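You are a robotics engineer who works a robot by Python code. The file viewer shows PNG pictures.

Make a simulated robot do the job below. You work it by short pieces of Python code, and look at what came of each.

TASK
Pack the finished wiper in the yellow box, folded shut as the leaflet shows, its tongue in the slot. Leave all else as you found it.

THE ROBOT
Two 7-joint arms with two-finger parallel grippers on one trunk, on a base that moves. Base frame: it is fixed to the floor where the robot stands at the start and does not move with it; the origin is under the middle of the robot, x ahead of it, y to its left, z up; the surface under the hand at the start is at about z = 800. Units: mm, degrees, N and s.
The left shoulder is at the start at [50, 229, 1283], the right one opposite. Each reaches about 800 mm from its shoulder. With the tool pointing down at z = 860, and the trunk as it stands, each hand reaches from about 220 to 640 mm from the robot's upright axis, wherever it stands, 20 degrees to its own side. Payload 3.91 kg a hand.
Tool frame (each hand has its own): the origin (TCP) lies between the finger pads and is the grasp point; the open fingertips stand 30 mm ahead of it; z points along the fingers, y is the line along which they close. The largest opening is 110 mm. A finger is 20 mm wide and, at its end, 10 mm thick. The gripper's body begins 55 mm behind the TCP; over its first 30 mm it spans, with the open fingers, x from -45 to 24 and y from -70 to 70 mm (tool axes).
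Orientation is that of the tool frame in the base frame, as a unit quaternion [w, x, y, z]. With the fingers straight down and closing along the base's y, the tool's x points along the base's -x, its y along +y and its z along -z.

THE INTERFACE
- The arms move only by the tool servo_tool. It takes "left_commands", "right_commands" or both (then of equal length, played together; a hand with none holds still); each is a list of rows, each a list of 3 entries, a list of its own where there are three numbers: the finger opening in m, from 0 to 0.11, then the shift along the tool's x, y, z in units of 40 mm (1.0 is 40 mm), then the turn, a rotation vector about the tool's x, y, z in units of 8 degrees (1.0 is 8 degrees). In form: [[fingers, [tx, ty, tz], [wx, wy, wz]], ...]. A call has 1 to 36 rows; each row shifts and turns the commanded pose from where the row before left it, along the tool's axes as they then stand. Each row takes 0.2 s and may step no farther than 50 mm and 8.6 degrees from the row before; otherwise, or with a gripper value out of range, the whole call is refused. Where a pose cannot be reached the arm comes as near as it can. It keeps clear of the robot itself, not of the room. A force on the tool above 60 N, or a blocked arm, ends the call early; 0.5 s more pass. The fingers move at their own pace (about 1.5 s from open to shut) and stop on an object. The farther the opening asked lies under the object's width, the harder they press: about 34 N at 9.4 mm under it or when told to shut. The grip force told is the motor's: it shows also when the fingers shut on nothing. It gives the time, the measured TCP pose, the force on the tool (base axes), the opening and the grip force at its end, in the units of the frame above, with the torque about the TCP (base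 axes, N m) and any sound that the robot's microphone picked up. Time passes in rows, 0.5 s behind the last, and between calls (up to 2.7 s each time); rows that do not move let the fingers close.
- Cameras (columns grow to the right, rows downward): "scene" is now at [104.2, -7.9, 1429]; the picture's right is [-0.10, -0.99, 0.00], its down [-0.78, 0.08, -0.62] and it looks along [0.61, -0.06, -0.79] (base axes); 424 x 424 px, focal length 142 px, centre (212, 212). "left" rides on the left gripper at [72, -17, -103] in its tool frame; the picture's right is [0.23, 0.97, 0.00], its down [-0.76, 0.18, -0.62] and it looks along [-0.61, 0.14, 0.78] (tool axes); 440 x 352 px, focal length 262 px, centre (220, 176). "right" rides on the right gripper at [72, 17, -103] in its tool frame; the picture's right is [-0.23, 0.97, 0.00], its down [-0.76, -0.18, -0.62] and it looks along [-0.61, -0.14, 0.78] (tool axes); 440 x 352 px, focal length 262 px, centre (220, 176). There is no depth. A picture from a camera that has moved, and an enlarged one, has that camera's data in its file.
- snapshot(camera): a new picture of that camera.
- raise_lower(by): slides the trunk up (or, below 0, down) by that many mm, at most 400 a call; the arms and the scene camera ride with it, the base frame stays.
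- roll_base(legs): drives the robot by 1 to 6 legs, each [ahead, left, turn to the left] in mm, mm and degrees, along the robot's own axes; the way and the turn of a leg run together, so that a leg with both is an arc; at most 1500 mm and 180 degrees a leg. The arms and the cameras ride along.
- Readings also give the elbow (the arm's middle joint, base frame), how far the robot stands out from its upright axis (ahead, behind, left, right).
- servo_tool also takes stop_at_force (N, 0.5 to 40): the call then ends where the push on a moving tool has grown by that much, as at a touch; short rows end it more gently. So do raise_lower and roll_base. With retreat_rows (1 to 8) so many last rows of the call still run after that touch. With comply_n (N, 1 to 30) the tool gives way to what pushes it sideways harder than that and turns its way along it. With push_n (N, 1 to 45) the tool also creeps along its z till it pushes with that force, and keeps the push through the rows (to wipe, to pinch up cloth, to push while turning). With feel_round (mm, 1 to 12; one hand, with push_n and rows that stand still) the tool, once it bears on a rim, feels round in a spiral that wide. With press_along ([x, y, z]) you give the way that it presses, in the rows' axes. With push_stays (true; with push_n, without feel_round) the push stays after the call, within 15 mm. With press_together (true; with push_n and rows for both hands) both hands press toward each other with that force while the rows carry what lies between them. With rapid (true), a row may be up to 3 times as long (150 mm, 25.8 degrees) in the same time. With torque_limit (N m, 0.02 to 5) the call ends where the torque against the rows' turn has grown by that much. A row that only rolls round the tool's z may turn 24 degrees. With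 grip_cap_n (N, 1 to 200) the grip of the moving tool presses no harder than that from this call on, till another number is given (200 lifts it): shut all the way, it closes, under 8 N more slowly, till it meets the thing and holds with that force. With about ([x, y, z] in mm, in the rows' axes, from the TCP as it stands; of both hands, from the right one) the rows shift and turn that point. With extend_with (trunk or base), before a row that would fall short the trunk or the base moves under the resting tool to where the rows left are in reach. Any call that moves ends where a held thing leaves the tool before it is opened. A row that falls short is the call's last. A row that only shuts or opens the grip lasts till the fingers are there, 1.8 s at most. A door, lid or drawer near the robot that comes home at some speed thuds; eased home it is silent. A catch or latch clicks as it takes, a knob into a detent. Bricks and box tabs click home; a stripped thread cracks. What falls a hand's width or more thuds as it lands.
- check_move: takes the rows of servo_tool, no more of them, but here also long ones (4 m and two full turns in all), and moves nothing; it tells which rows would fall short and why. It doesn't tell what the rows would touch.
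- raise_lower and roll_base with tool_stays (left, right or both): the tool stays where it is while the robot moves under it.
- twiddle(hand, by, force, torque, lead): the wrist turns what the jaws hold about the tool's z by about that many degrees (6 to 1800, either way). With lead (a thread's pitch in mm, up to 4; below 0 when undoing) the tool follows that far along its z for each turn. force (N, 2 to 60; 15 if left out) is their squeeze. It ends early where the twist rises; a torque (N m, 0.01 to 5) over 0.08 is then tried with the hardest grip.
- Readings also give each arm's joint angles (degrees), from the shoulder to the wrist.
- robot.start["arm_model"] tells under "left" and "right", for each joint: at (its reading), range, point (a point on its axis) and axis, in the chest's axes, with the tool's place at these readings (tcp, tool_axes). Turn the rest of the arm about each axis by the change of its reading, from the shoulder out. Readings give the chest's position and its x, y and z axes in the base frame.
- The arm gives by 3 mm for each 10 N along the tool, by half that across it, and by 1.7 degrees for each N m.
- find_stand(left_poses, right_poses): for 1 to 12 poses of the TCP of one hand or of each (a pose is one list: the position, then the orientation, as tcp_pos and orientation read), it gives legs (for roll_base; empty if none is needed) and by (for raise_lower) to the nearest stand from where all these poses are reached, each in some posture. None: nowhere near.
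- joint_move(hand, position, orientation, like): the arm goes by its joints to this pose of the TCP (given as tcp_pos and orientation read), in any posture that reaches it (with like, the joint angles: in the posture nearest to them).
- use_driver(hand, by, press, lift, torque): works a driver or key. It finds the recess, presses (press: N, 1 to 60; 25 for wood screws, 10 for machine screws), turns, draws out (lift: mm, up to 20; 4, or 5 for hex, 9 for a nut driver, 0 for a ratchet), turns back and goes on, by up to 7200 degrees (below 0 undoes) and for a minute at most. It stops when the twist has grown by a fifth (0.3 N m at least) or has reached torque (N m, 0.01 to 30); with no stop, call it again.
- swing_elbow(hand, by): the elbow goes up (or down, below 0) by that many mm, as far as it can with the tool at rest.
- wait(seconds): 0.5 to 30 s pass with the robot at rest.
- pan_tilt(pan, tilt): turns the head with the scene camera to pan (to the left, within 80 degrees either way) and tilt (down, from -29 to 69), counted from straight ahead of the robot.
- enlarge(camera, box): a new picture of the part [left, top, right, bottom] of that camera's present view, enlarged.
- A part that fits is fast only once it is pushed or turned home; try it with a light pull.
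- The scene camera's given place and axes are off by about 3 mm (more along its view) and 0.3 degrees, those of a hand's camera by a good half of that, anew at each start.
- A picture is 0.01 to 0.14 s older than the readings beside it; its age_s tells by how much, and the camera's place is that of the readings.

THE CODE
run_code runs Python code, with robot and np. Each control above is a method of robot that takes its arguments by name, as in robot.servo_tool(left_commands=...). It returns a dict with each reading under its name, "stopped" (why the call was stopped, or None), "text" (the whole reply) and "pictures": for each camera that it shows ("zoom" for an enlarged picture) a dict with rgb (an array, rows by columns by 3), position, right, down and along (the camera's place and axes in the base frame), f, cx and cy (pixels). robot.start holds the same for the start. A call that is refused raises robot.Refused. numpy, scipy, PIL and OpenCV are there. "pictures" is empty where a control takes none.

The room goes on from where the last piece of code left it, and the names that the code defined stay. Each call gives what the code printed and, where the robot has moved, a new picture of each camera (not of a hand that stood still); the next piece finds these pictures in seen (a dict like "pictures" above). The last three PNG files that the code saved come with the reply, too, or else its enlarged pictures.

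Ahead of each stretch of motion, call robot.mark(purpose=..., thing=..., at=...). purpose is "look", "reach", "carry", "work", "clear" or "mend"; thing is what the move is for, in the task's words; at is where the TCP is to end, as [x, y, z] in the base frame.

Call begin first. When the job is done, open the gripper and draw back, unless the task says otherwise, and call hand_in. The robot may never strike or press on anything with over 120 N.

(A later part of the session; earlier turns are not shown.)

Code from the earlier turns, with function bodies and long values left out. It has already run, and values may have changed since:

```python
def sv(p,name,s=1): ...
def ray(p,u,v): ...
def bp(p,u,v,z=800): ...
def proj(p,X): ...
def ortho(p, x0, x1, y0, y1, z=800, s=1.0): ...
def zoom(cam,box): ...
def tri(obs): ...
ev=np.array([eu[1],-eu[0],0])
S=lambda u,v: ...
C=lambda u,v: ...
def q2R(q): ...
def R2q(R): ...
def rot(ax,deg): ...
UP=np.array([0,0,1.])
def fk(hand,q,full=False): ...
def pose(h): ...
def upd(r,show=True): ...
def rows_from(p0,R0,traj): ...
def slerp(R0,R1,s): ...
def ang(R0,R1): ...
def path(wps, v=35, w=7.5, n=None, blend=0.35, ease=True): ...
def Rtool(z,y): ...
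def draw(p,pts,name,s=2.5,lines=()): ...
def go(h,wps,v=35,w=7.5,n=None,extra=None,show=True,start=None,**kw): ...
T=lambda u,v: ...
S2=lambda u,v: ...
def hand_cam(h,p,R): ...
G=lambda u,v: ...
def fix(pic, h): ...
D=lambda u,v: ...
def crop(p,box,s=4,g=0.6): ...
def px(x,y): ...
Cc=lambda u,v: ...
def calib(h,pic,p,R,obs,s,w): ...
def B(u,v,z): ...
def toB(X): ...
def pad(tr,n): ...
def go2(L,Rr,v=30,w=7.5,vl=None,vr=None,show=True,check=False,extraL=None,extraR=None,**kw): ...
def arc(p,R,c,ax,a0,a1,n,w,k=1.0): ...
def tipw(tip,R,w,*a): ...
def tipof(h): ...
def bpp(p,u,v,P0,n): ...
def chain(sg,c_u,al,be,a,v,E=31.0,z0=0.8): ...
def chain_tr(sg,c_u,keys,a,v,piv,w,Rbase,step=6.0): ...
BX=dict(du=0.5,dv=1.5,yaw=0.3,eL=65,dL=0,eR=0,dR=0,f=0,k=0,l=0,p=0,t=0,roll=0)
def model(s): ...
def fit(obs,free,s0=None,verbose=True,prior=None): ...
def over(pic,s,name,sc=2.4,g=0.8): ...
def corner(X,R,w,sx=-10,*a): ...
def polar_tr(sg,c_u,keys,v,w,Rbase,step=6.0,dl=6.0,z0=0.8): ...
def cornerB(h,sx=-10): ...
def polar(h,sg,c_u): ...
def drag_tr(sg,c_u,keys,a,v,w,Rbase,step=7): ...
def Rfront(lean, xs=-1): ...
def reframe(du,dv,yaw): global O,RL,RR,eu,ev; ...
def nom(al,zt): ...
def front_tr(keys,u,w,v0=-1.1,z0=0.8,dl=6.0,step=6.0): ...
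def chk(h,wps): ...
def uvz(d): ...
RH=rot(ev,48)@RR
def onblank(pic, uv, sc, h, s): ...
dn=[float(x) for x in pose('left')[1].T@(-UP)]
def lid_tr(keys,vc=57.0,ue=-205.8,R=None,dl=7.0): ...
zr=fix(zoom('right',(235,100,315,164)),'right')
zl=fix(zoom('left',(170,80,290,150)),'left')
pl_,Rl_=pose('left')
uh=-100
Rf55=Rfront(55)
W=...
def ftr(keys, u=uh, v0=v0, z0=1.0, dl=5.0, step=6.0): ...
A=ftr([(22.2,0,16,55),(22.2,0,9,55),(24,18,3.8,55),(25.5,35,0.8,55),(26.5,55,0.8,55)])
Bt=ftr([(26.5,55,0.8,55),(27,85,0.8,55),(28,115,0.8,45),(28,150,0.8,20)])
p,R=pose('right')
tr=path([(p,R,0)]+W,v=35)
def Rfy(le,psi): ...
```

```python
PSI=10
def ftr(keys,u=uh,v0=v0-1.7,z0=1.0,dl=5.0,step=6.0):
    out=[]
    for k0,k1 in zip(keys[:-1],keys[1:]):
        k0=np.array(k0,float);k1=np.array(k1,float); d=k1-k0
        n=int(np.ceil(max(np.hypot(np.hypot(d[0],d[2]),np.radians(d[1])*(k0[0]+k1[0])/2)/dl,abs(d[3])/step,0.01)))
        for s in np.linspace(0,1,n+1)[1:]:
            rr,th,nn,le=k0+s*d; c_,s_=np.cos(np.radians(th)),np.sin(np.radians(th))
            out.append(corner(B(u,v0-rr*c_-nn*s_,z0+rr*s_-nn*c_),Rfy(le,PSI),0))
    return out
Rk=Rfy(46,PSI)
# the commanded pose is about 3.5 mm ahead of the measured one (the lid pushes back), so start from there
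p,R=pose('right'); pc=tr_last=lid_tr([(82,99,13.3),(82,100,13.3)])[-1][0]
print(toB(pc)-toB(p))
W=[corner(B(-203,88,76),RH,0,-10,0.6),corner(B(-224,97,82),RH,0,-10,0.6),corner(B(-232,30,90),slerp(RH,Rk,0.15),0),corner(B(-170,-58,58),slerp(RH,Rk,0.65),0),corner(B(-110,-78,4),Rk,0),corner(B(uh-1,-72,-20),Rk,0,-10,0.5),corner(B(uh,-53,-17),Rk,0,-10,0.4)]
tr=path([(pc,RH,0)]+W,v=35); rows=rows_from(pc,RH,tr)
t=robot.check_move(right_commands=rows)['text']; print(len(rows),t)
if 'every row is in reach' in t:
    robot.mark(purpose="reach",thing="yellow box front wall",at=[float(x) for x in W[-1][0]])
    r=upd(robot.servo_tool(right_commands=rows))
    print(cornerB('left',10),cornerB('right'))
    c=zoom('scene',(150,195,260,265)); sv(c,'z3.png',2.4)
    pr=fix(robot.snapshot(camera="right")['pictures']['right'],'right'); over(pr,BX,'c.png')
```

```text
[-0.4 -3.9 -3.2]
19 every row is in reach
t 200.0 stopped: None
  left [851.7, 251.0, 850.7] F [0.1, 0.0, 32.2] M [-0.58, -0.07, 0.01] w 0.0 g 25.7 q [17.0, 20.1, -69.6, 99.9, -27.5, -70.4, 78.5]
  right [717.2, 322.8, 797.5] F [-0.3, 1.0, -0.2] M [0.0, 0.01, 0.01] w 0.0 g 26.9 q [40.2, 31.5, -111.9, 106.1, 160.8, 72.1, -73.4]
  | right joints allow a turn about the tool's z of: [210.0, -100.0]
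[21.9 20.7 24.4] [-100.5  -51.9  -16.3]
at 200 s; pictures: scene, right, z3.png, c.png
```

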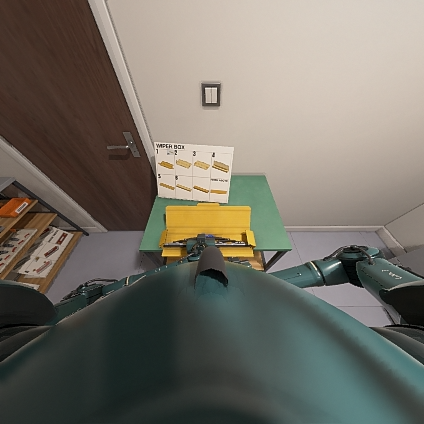

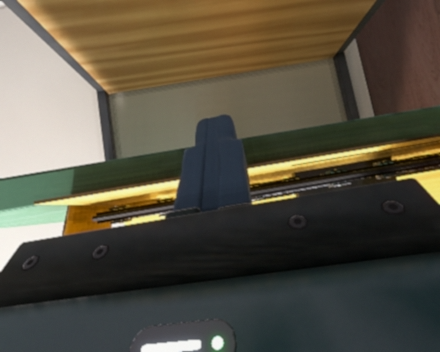

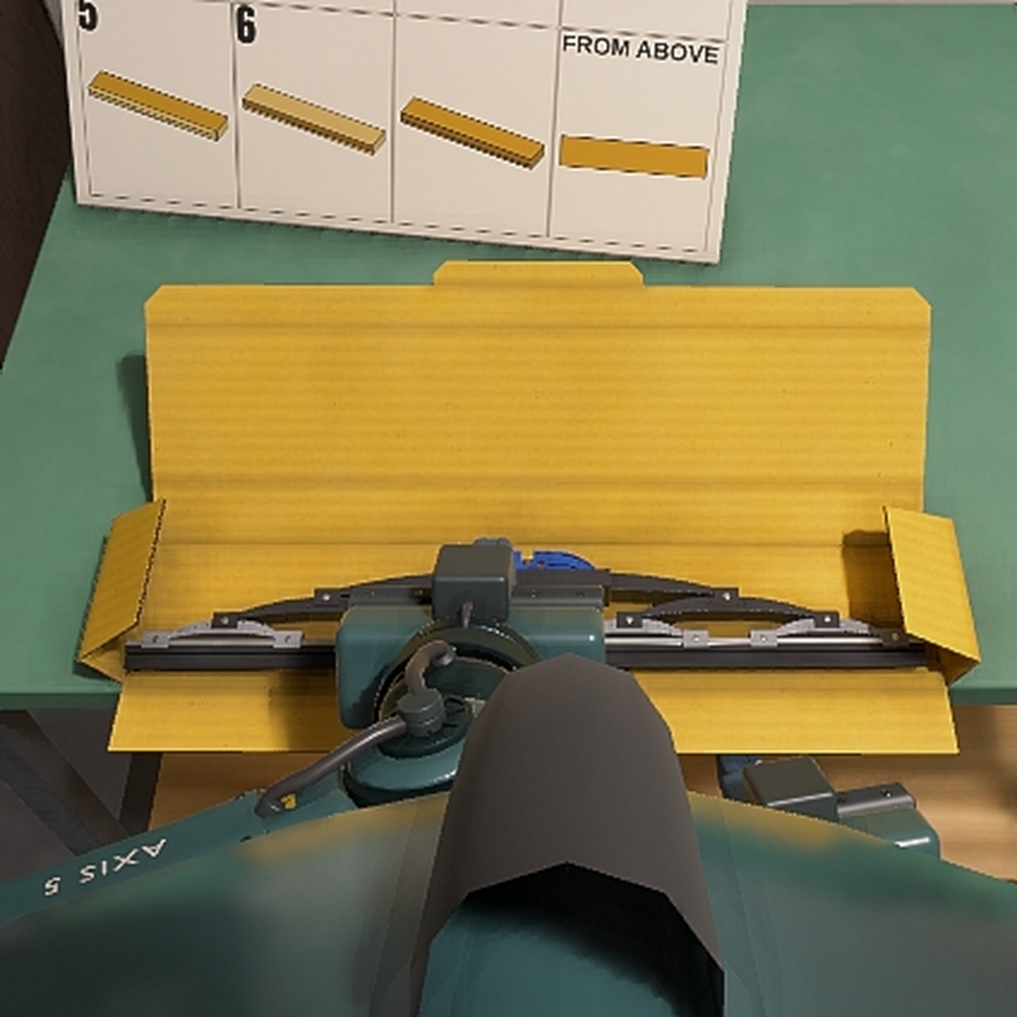

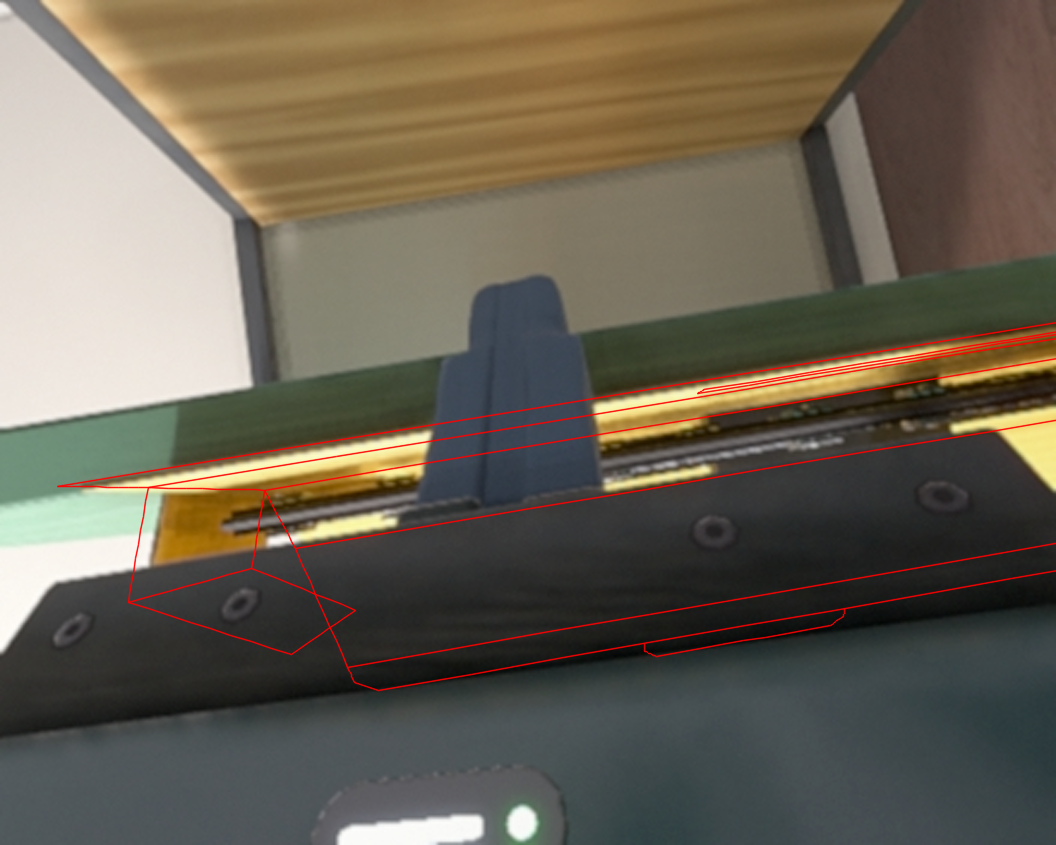

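```python
A=ftr([(22.3,0,17.5,46),(22,0,11.5,46),(22,22,5.2,46),(24.5,44,0,46),(26,58,-0.5,46)],dl=4.5)
print(len(A))
robot.mark(purpose="work",thing="yellow box (fold the front wall up)",at=[float(x) for x in A[-1][0]])
r=upd(robot.servo_tool(left_commands=[[0,[0,0,0],[0,0,0]]]*3,push_n=42,press_along=dn,push_stays=True),False)
p,R=pose('right')
r=upd(robot.servo_tool(right_commands=rows_from(p,R,A+[A[-1]]*2)))
print(cornerB('left',10),cornerB('right'),toB(A[-1][0]+A[-1][1]@np.array([-10,0,30.])))
c=zoom('scene',(150,195,260,265)); sv(c,'z3.png',2.4)
pr=fix(robot.snapshot(camera="right")['pictures']['right'],'right'); over(pr,dict(BX,f=55),'c.png')
pl=fix(robot.snapshot(camera="left")['pictures']['left'],'left'); over(pl,dict(BX,f=55),'b.png')
```

```text
10
t 203.4 stopped: None
  left [850.1, 250.0, 850.5] F [1.1, -0.5, 40.6] M [-0.75, -0.05, -0.01] w 0.0 g 25.6 q [16.8, 20.0, -69.6, 99.4, -28.6, -69.7, 79.2]
  right [718.9, 316.7, 835.7] F [-0.2, 4.3, -5.6] M [0.26, -0.02, 0.06] w 0.0 g 26.2 q [42.0, 34.2, -108.5, 113.3, 164.8, 74.8, -78.5]
  | right joints allow a turn about the tool's z of: [210.0, -90.0]
[20.2 21.9 24.4] [-99.5 -45.8  21.7] [-100.   -43.9   23.3]
at 203 s; pictures: scene, right, z3.png, c.png, b.png
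```

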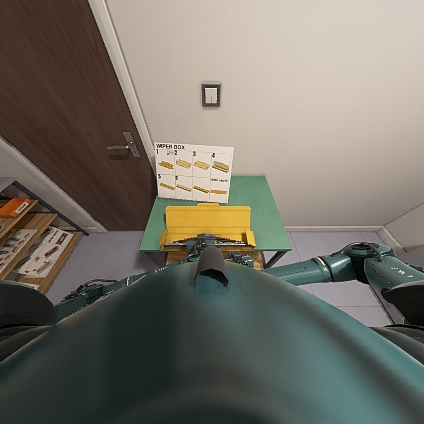

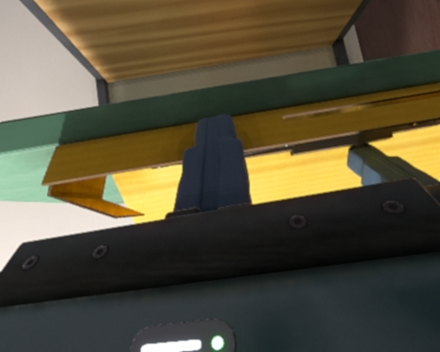

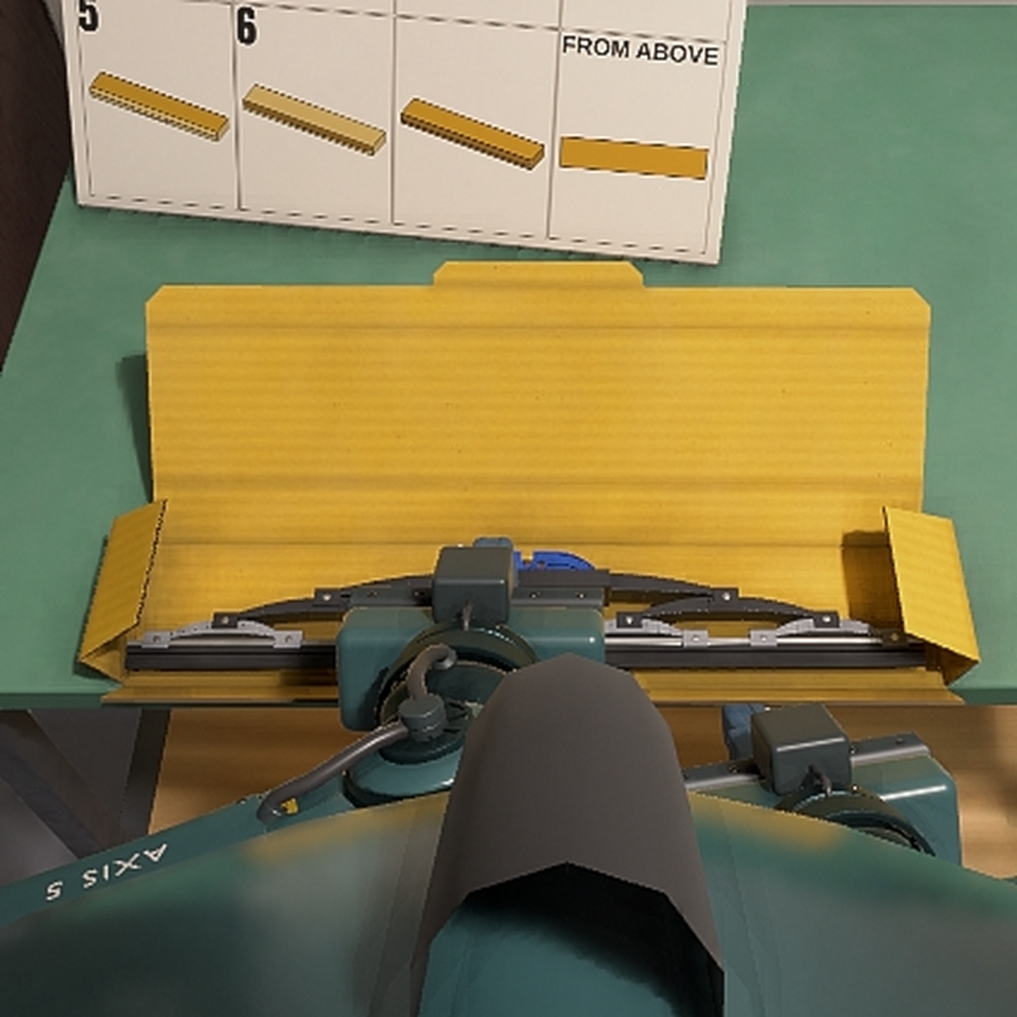

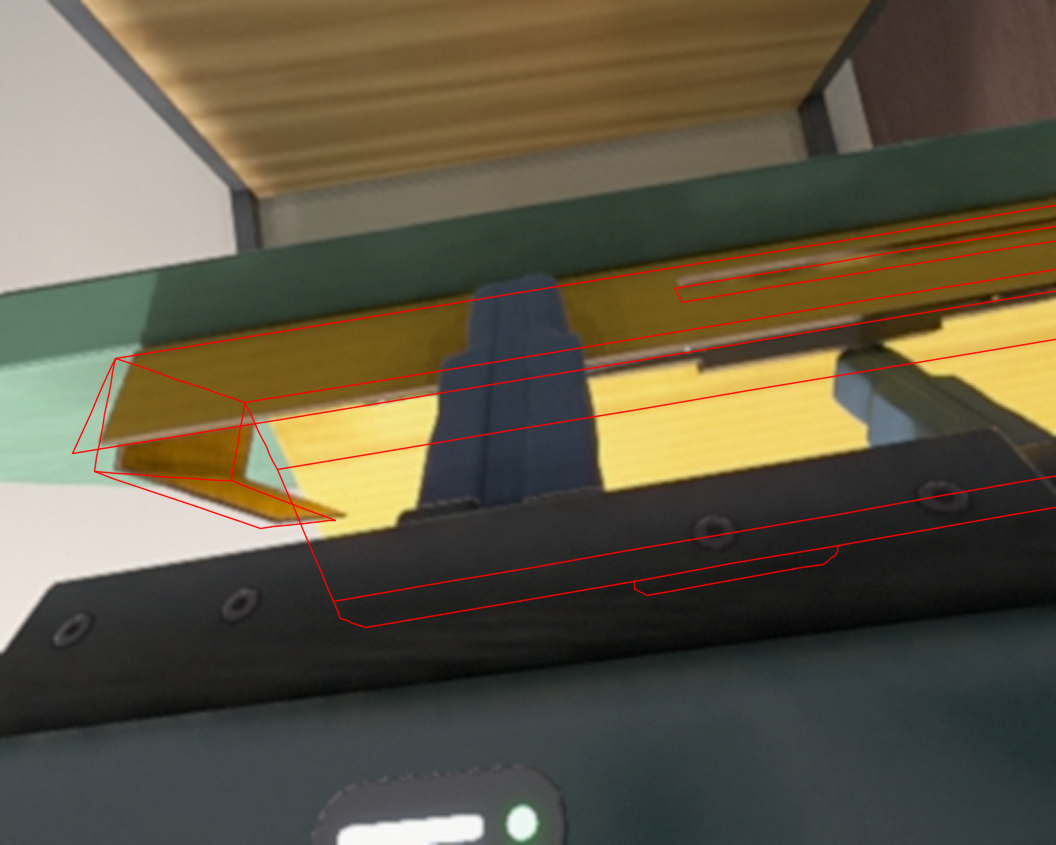

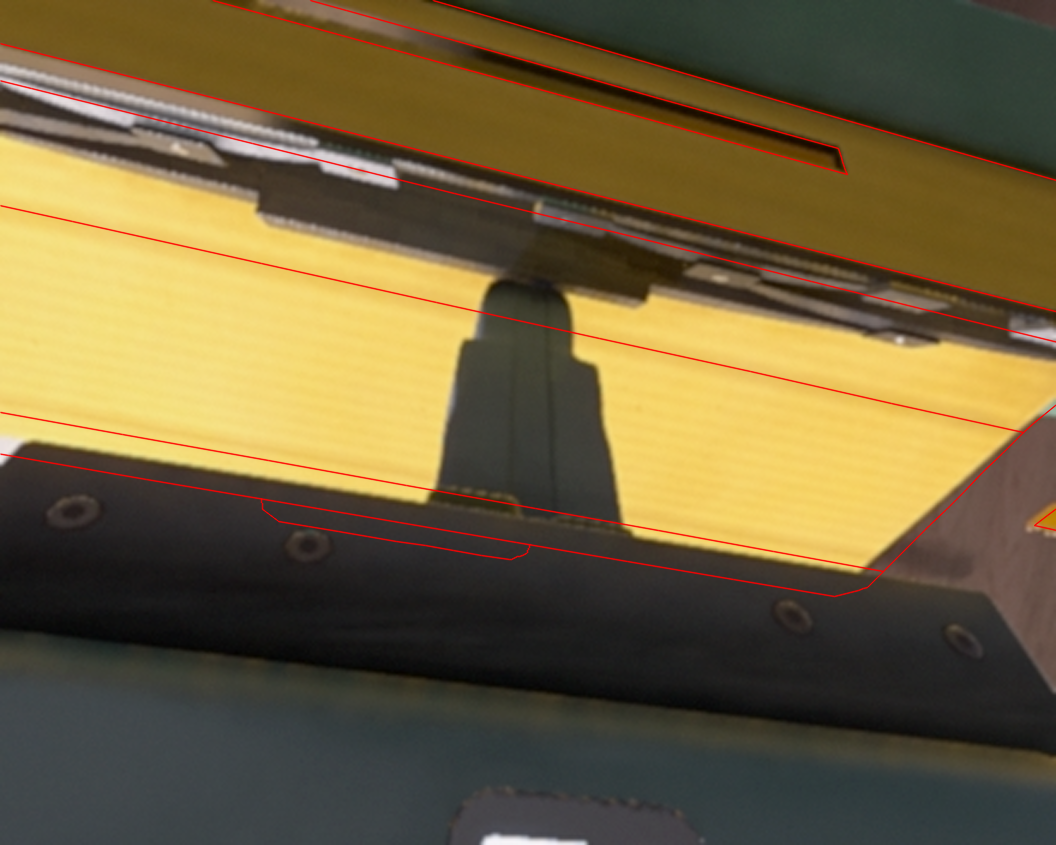

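```python
V0=-28.6
def etr(keys,dl=4.5,step=6.0):
    # keys: theta, s (contact on the finger's end face, from its upper corner; below 0: corner on the wall's face), lean, psi, dv, dz, u
    out=[]
    for k0,k1 in zip(keys[:-1],keys[1:]):
        k0=np.array(k0,float);k1=np.array(k1,float); d=k1-k0
        n=int(np.ceil(max(np.linalg.norm([np.radians(d[0])*34,d[1],d[4],d[5],d[6]])/dl,abs(d[2])/step,0.01)))
        for s in np.linspace(0,1,n+1)[1:]:
            th,ss,le,ps,dv,dz,u=k0+s*d; c_,s_=np.cos(np.radians(th)),np.sin(np.radians(th))
            rr=34+min(ss,0); e=max(ss,0)
            out.append(corner(B(u,V0-10*np.sin(np.radians(ps))-rr*c_+e*np.cos(np.radians(le))+dv,1+rr*s_+e*np.sin(np.radians(le))+dz),Rfy(le,ps),0))
    return out
k58=(58,-8,46,10,0.4,0.2,-100)
for ue in (-100,-108,-116):
    Bt=etr([k58,(75,-5,46,10,0.8,0,(ue-100)/2),(88,0,44,10,1.2,0,ue),(97,8,36,8,2,-2.5,ue),(102,8,31,7,2,-5,ue)])
    Ct=etr([(102,8,31,7,2,-5,ue),(125,8,27,6,3,-5,ue),(155,8,22,5,3,-4,ue)])
    print(ue,len(Bt),len(Ct),chk('right',Bt+Ct))
```

```text
-100 10 8 right hand would fall short: row 10, 11, 12, 13, 14, 15, 16, 17, 18 (row 10: the arm would meet the robot's body; short by 5.0 mm and 5.0 degrees; another posture of the arm reaches the last pose; with extend_with the robot looks for a place from which the rows are in reach)
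-108 10 8 right hand would fall short: row 9, 10, 11, 12, 13, 14, 15, 16, 17, 18 (row 9: the arm would meet the robot's body; short by 5.0 mm and 2.0 degrees; another posture of the arm reaches the last pose; with extend_with the robot looks for a place from which the rows are in reach)
-116 10 8 right hand would fall short: row 8, 9, 10, 11, 12, 13, 14, 15, 16, 17, 18 (row 8: joint 5 at its end (1 is at the shoulder); short by 4.0 mm and 2.0 degrees; another posture of the arm reaches the last pose; with extend_with the robot looks for a place from which the rows are in reach)
at 203 s; pictures: scene
```

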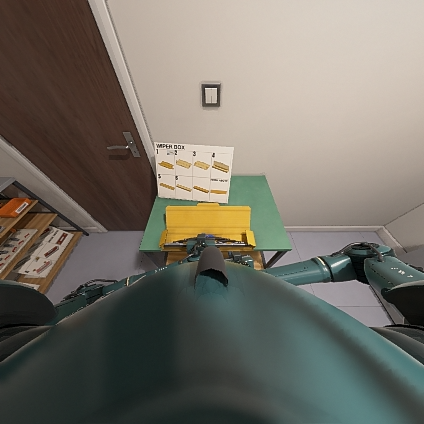

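```python
am=robot.start['arm_model']['right']
print(am.keys() if hasattr(am,'keys') else type(am))
for j in (am['joints'] if 'joints' in am else []): print(j['range'])
print(r['text'])
for le_end,ps_end,ue in [(46,10,-100),(40,10,-100),(35,10,-100),(40,0,-100),(35,0,-105),(35,20,-100),(30,25,-100),(25,30,-100),(25,40,-100),(40,25,-100),(30,-10,-115)]:
    f=lambda a,b,t:a+(b-a)*t
    ks=[k58,(75,-5,46,10,0.8,0,(ue-100)/2),(88,0,f(46,le_end,.15),f(10,ps_end,.15),1.2,0,ue),(102,8,f(46,le_end,.6),f(10,ps_end,.6),2,-5,ue),(125,8,f(46,le_end,.9),f(10,ps_end,.9),3,-5,ue),(155,8,le_end,ps_end,3,-4,ue)]
    T=etr(ks); print(le_end,ps_end,ue,len(T),chk('right',T)[:190])
```

```text
dict_keys(['at', 'range', 'point', 'axis', 'slides', 'tcp', 'tool_axes'])
time_s: 203.4
left_tcp_pos: [850.1, 250.0, 850.5]
left_orientation: [0.324, 0.603, 0.662, -0.306]
left_ft_force: [1.1, -0.5, 40.6]
left_mean force: [0.32, 0.16, 40.64]
left_still pressing with: 42
left_moment: [-0.75, -0.05, -0.01]
left_width: 0.0
left_grasp_force: 25.6
left_joint angles: [16.8, 20.0, -69.6, 99.4, -28.6, -69.7, 79.2]
left_elbow: [1102.0, 545.1, 1000.6]
right_tcp_pos: [718.9, 316.7, 835.7]
right_orientation: [0.307, 0.563, 0.731, -0.232]
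right_ft_force: [-0.2, 4.3, -5.6]
right_mean force: [0.4, 4.48, -6.06]
right_moment: [0.26, -0.02, 0.06]
right_width: 0.0
right_grasp_force: 26.2
right_joint angles: [42.0, 34.2, -108.5, 113.3, 164.8, 74.8, -78.5]
right_elbow: [406.5, 396.8, 1081.9]
right joints allow a turn about the tool's z of: [210.0, -90.0]
trunk travel left (down, up): [-502.0, 1.0]
robot x, y, heading: [768.8, 655.8, -84.5]
stands out: [442.0, 295.0, 380.0, 453.0]
chest position: [771.1, 660.5, 1283.3]
chest axes: [[0.0945, -0.9955, 0.003], [0.9955, 0.0945, 0.0003], [-0.0006, 0.003, 1.0]]
head pan, tilt: [-0.1, 51.9]
46 10 -100 17 every row is in reach
40 10 -100 17 right hand would fall short: row 14, 15, 16, 17 (row 14: the arm would meet the robot's body; short by 3.0 mm and 0.0 degrees; another posture of the arm reaches the last pose; with extend_w
35 10 -100 17 right hand would fall short: row 10, 11, 12, 13, 14, 15, 16, 17 (row 10: the arm would meet the robot's body; short by 4.0 mm and 1.0 degrees; another posture of the arm reaches the last pos
40 0 -100 17 every row is in reach
35 0 -105 17 every row is in reach
35 20 -100 17 right hand would fall short: row 8, 9, 10, 11, 12, 13 (row 8: joint 5 at its end (1 is at the shoulder); short by 4.0 mm and 2.0 degrees; another posture of the arm reaches the last pose; wi
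30 25 -100 17 right hand would fall short: row 7, 8, 9, 10, 11, 12, 13, 14 (row 7: joint 5 at its end (1 is at the shoulder); short by 3.0 mm and 2.0 degrees; another posture of the arm reaches the last p
25 30 -100 17 right hand would fall short: row 7, 8, 9, 10, 11, 12, 13, 14 (row 7: joint 5 at its end (1 is at the shoulder); short by 5.0 mm and 4.0 degrees; another posture of the arm reaches the last p
25 40 -100 17 right hand would fall short: row 7, 8, 9, 10, 11, 12, 13, 14, 15, 16 (row 7: joint 5 at its end (1 is at the shoulder); short by 6.0 mm and 5.0 degrees; another posture of the arm reaches th
40 25 -100 17 right hand would fall short: row 8, 9, 10, 11, 13 (row 8: joint 5 at its end (1 is at the shoulder); short by 4.0 mm and 2.0 degrees; another posture of the arm reaches the last pose; with e
30 -10 -115 17 every row is in reach
at 203 s; pictures: scene
```

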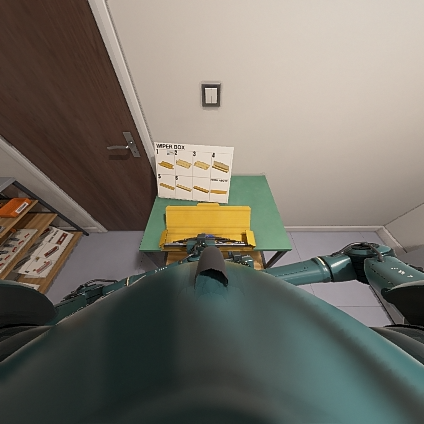

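```python
k102=(101,9,38,0,2,-4.5,-108)
Bt=etr([k58,(75,-5,46,7,0.8,0,-104),(88,0,43,4,1.2,0,-107),(96,8,40,1,2,-2,-108),k102])
Ct=etr([k102,(125,10,35,-1,3,-4.5,-108),(155,11,33,-2,3,-3.5,-108)])
t=chk('right',Bt+Ct); print(len(Bt),len(Ct),t)
if 'every row' in t:
    robot.mark(purpose="work",thing="yellow box (fold the front wall up)",at=[float(x) for x in Bt[-1][0]])
    r=upd(robot.servo_tool(right_commands=rows_from(A[-1][0],A[-1][1],Bt+[Bt[-1]]*2)))
    print(cornerB('left',10),cornerB('right'),toB(Bt[-1][0]+Bt[-1][1]@np.array([-10,0,30.])))
    c=zoom('scene',(150,195,260,265)); sv(c,'z3.png',2.4)
    pr=fix(robot.snapshot(camera="right")['pictures']['right'],'right'); over(pr,dict(BX,f=100),'c.png')
    pl=fix(robot.snapshot(camera="left")['pictures']['left'],'left'); over(pl,dict(BX,f=100),'b.png')
```

```text
10 8 every row is in reach
t 205.9 stopped: None
  left [850.1, 250.3, 850.5] F [0.2, -0.6, 39.7] M [-0.73, -0.04, 0.03] w 0.0 g 25.8 q [16.8, 20.0, -69.6, 99.4, -28.6, -69.7, 79.2]
  right [719.4, 283.9, 856.7] F [-0.4, 7.0, 2.2] M [0.13, 0.02, 0.02] w 0.0 g 26.6 q [1.8, 21.4, -50.4, 112.7, 164.2, 74.9, -123.1]
  | right joints allow a turn about the tool's z of: [40.0, -50.0]
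[20.2 21.6 24.4] [-106.7  -14.6   39.2] [-108.   -13.    35.4]
at 207 s; pictures: scene, right, z3.png, c.png, b.png
```

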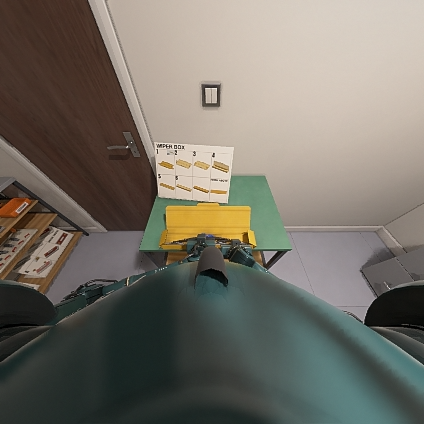

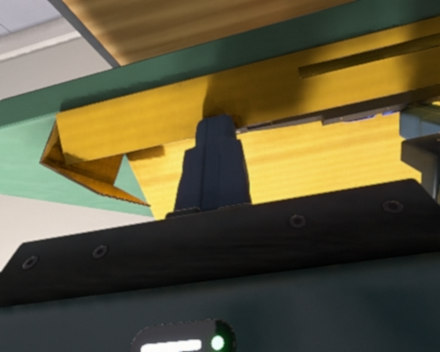

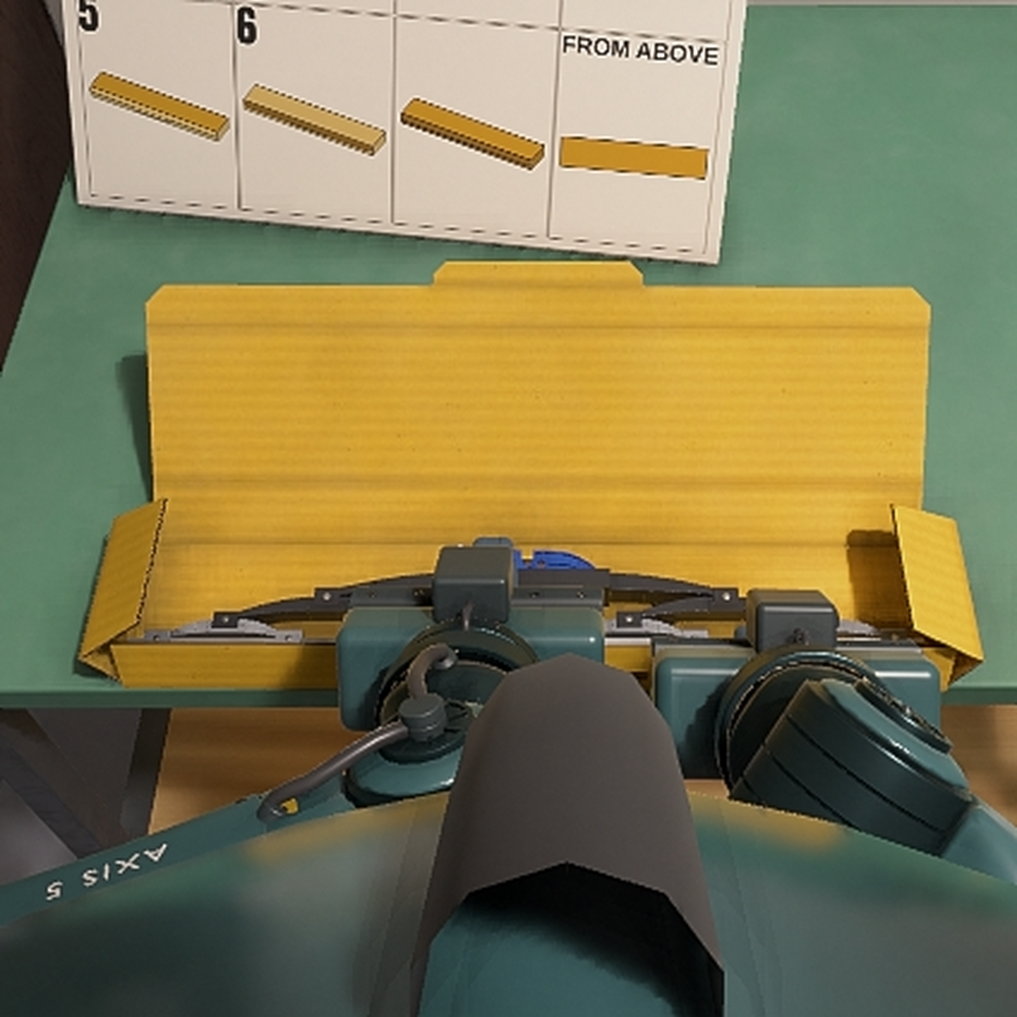

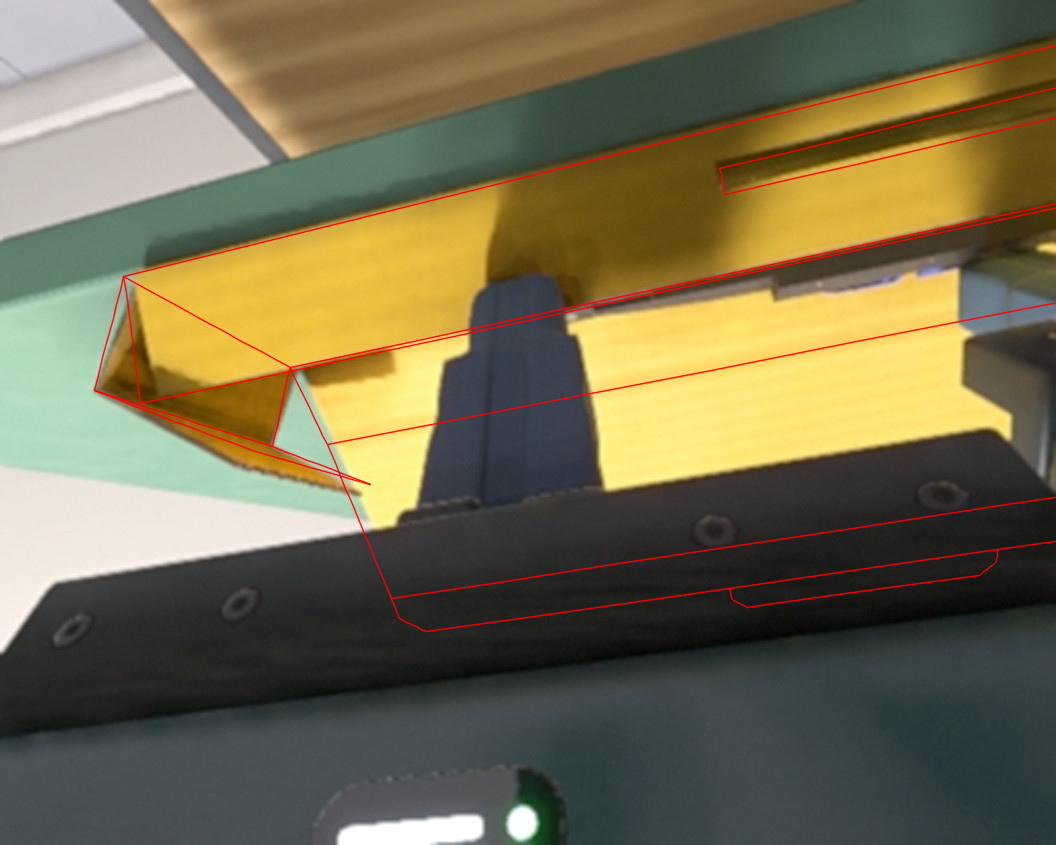

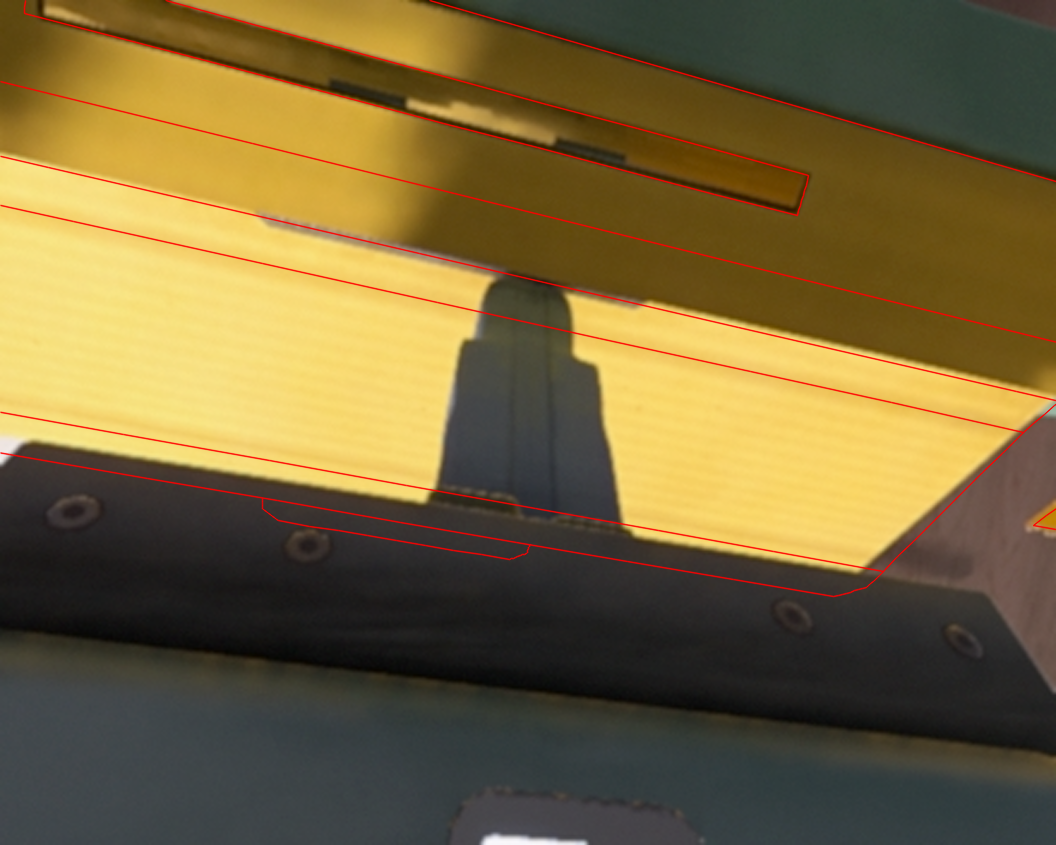

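```python
k1=(103,9,38,0,1,-8,-108)
C1=etr([k102,k1],dl=2)
Ct=etr([k1,(125,10,35,-1,2,-7.5,-108),(153,11,33,-2,2.5,-5,-108)],dl=3.5)
print(len(C1),len(Ct),chk('right',C1+Ct))
robot.mark(purpose="work",thing="yellow box (crease the front wall past upright)",at=[float(x) for x in Ct[-1][0]])
r=upd(robot.servo_tool(right_commands=rows_from(Bt[-1][0],Bt[-1][1],C1)))
r=upd(robot.servo_tool(left_commands=[[0,[0,0,0],[0,0,0]]]*5,push_n=5,press_along=dn,push_stays=True))
print(cornerB('left',10),cornerB('right'))
```

```text
2 9 every row is in reach
t 207.1 stopped: None
  left [850.0, 250.3, 850.5] F [0.7, 0.0, 38.7] M [-0.71, -0.05, -0.03] w 0.0 g 25.5 q [16.8, 20.0, -69.6, 99.4, -28.5, -69.6, 79.2]
  right [718.3, 281.8, 855.1] F [-1.0, 5.5, 9.1] M [-0.04, 0.02, 0.04] w 0.0 g 26.8 q [1.8, 21.4, -50.4, 112.5, 163.8, 74.4, -122.8]
  | right joints allow a turn about the tool's z of: [40.0, -50.0]
t 208.4 stopped: None
  left [854.9, 254.4, 852.4] F [0.7, 1.5, 4.0] M [-0.06, 0.01, -0.04] w 0.0 g 25.5 q [16.9, 20.4, -68.9, 101.2, -25.0, -71.7, 76.5]
  right [719.4, 281.2, 854.4] F [-1.3, 4.2, 9.8] M [-0.06, -0.03, 0.01] w 0.0 g 26.3 q [1.7, 21.5, -50.4, 112.7, 163.5, 74.4, -122.7]
  | left joints allow a turn about the tool's z of: [320.0, -70.0]
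[25.7 16.7 25.5] [-107.   -11.8   37. ]
at 209 s; pictures: scene, left
```

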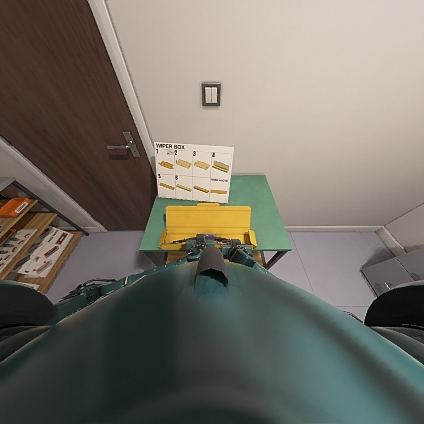

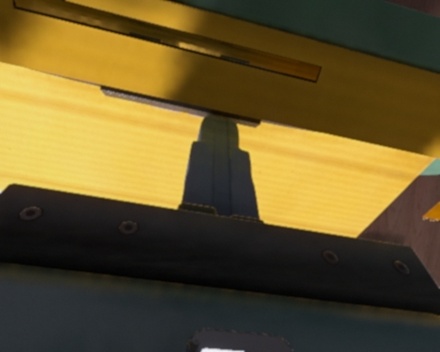

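```python
p,R=pose('left')
n=len(Ct)+2
sh=np.array([3,7,11,15,18.5,21,22,22,21.5,20.5,20.5])[:n]
tl=[(p+s_*ev-0.5*UP*min(1,s_/7),R,0) for s_ in sh]
trr=[C1[-1]]+Ct+[Ct[-1]]
a=dict(left_commands=rows_from(p,R,tl),right_commands=rows_from(C1[-1][0],C1[-1][1],trr))
t=robot.check_move(**a)['text']; print(t)
if 'every row' in t:
    r=upd(robot.servo_tool(**a))
    print(cornerB('left',10),cornerB('right'),cornerB('right',10))
    c=zoom('scene',(150,195,260,265)); sv(c,'z3.png',2.4)
    pr=fix(robot.snapshot(camera="right")['pictures']['right'],'right'); over(pr,dict(BX,f=150),'c.png')
    pl=fix(robot.snapshot(camera="left")['pictures']['left'],'left'); over(pl,dict(BX,f=150),'b.png')
```

```text
every row is in reach
t 211.3 stopped: None
  left [856.8, 231.5, 851.0] F [-0.1, -1.6, 7.5] M [-0.16, 0.0, -0.03] w 0.0 g 25.8 q [19.1, 19.2, -67.7, 97.9, -23.2, -69.6, 75.7]
  right [723.5, 252.0, 844.1] F [1.8, 2.3, 14.1] M [-0.2, -0.12, 0.04] w 0.0 g 26.5 q [-3.0, 7.4, -34.4, 106.0, 163.9, 72.4, -140.2]
  | left joints allow a turn about the tool's z of: [310.0, -80.0]
  | right joints allow a turn about the tool's z of: [0.0, -30.0]
[25.6 39.7 24.1] [-106.1   16.2   24.7] [-105.4   -0.4   13.6]
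at 211 s; pictures: scene, right, left, z3.png, c.png, b.png
```

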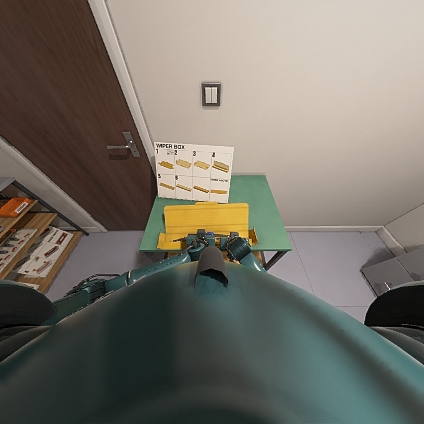

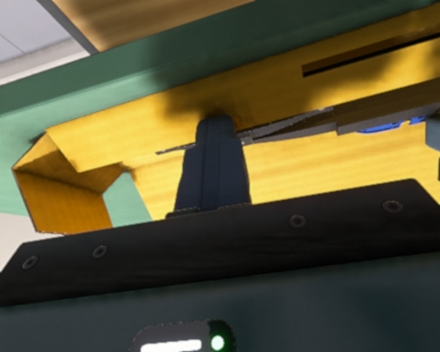

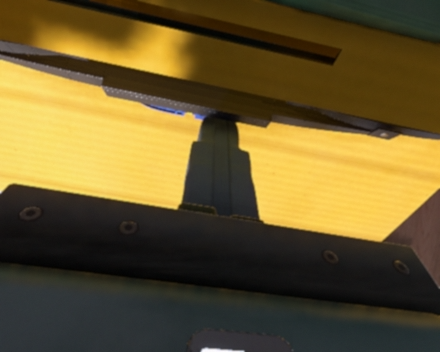

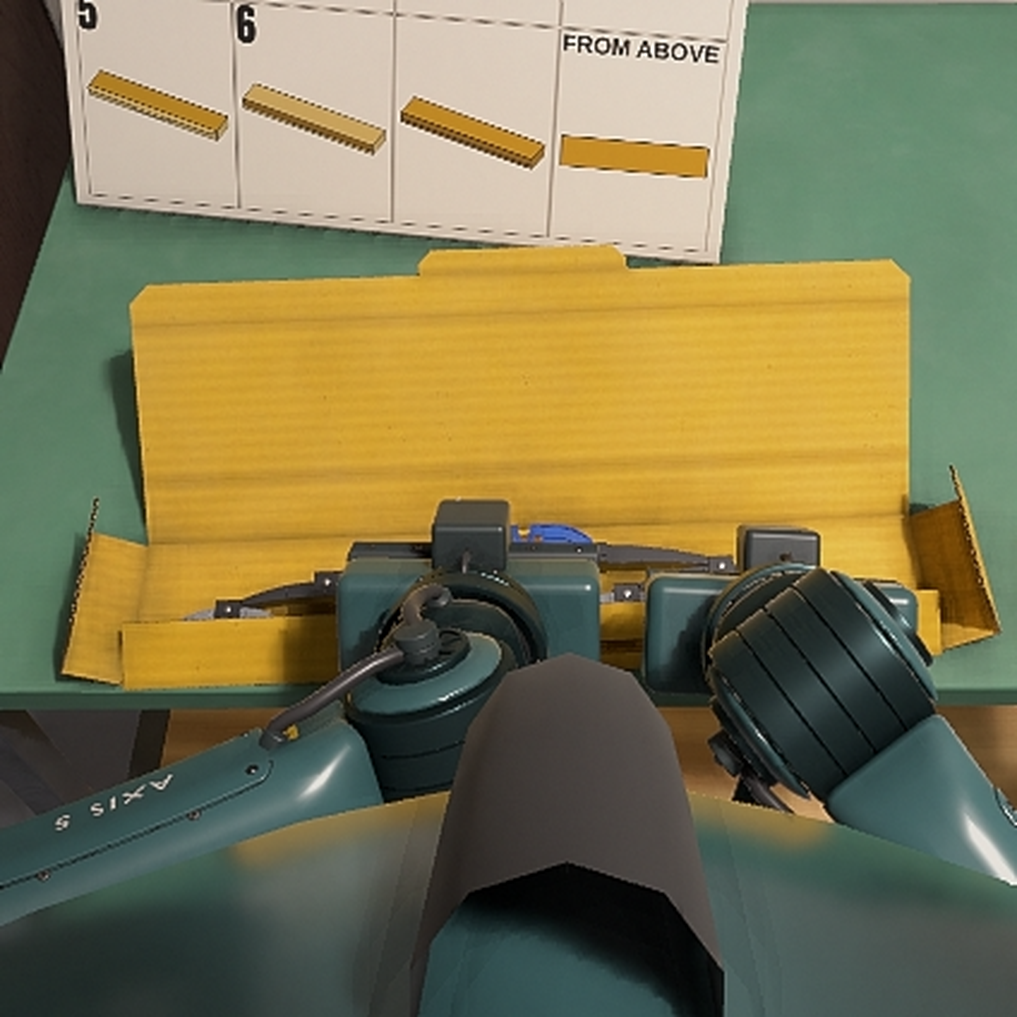

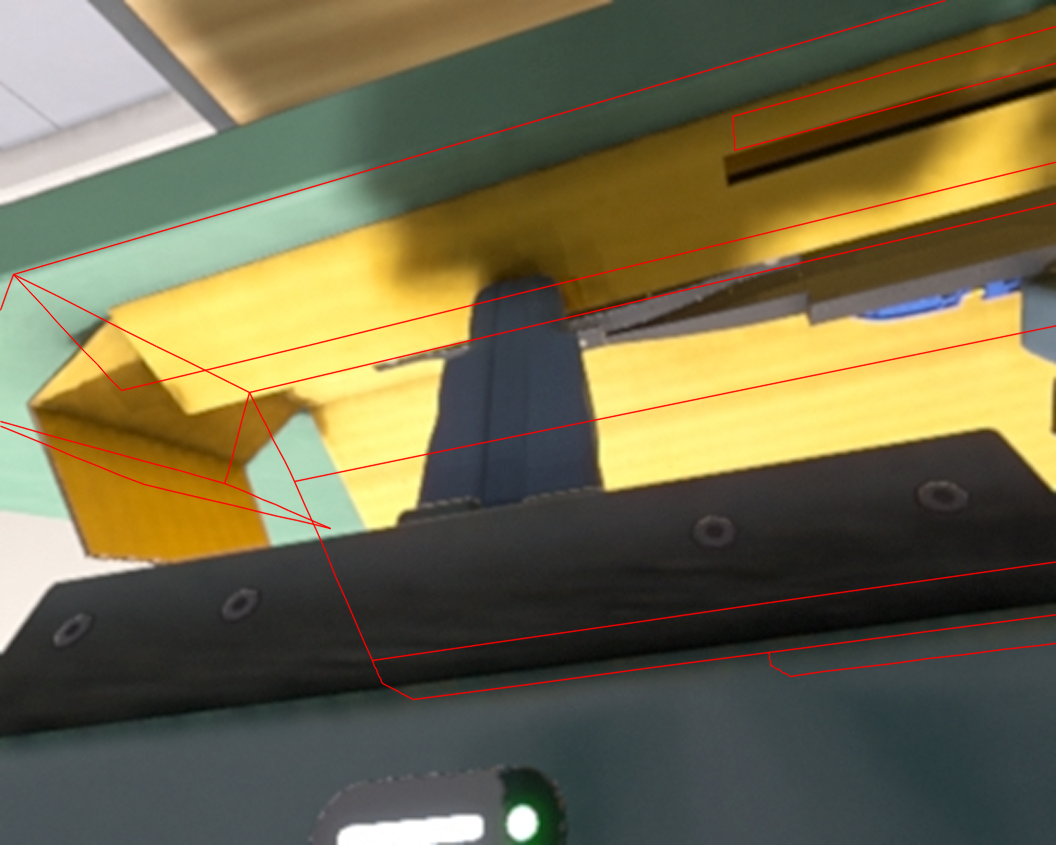

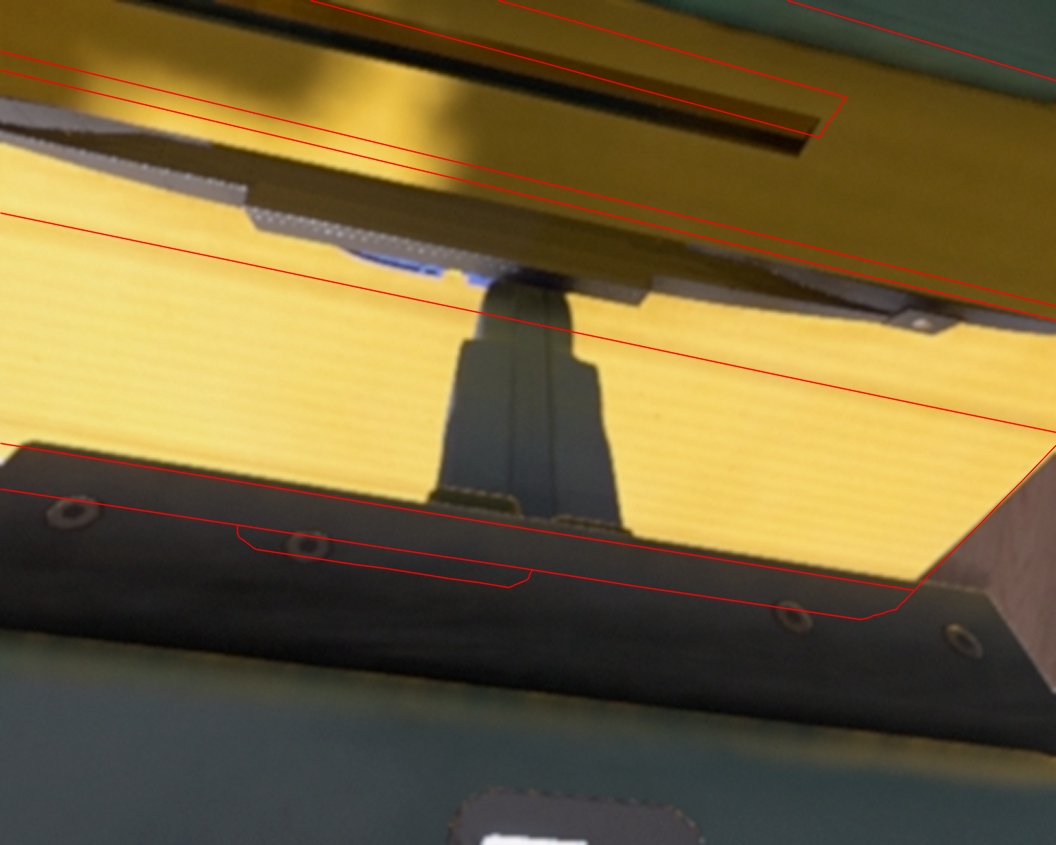

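```python
obs=[(c,2.4,{'BfL':(125,687),'BfR':(941,650),'FL':(122,623),'FR':(937,590),'P0L':(130,304),'P1L':(146,286),'P0R':(909,276),'P1R':(891,260),'T0L':(418,275),'T0R':(628,268),'EfL':(61,675),'EfR':(1000,634),'DbL':(96,499),'DbR':(952,466),'EbL':(95,533),'BbL':(148,545)})]
s1=fit(obs,['du','dv','yaw','k','l','f','eL','dL','eR','dR'],s0=dict(BX,f=145,eL=45,dL=50,eR=50,dR=50))
over(c,s1,'z3.png')
s2=dict(s1); s2['dv']+=3.3; s2['du']+=1
over(pr,s2,'c.png'); over(pl,s2,'b.png')
```

```text
{'du': -0.5, 'dv': -24.7, 'yaw': -3.1, 'k': 41.2, 'l': 2.8, 'f': 157.7, 'eL': 41.3, 'dL': 69.2, 'eR': 39.2, 'dR': 74.1} res mm [-2.1  1.   2.1  1.5  1.1 -1.6  0.1 -2.2 -0.2  0.4  1.  -0.5  0.9  0.7
  0.3 -0.5  0.4  0.3 -0.9  0.2  0.3 -0.9  0.7 -0.4  0.1 -0.8 -0.1 -0.3
 -2.3 -0.4 -1.4  2.1]
at 211 s; pictures: z3.png, c.png, b.png
```

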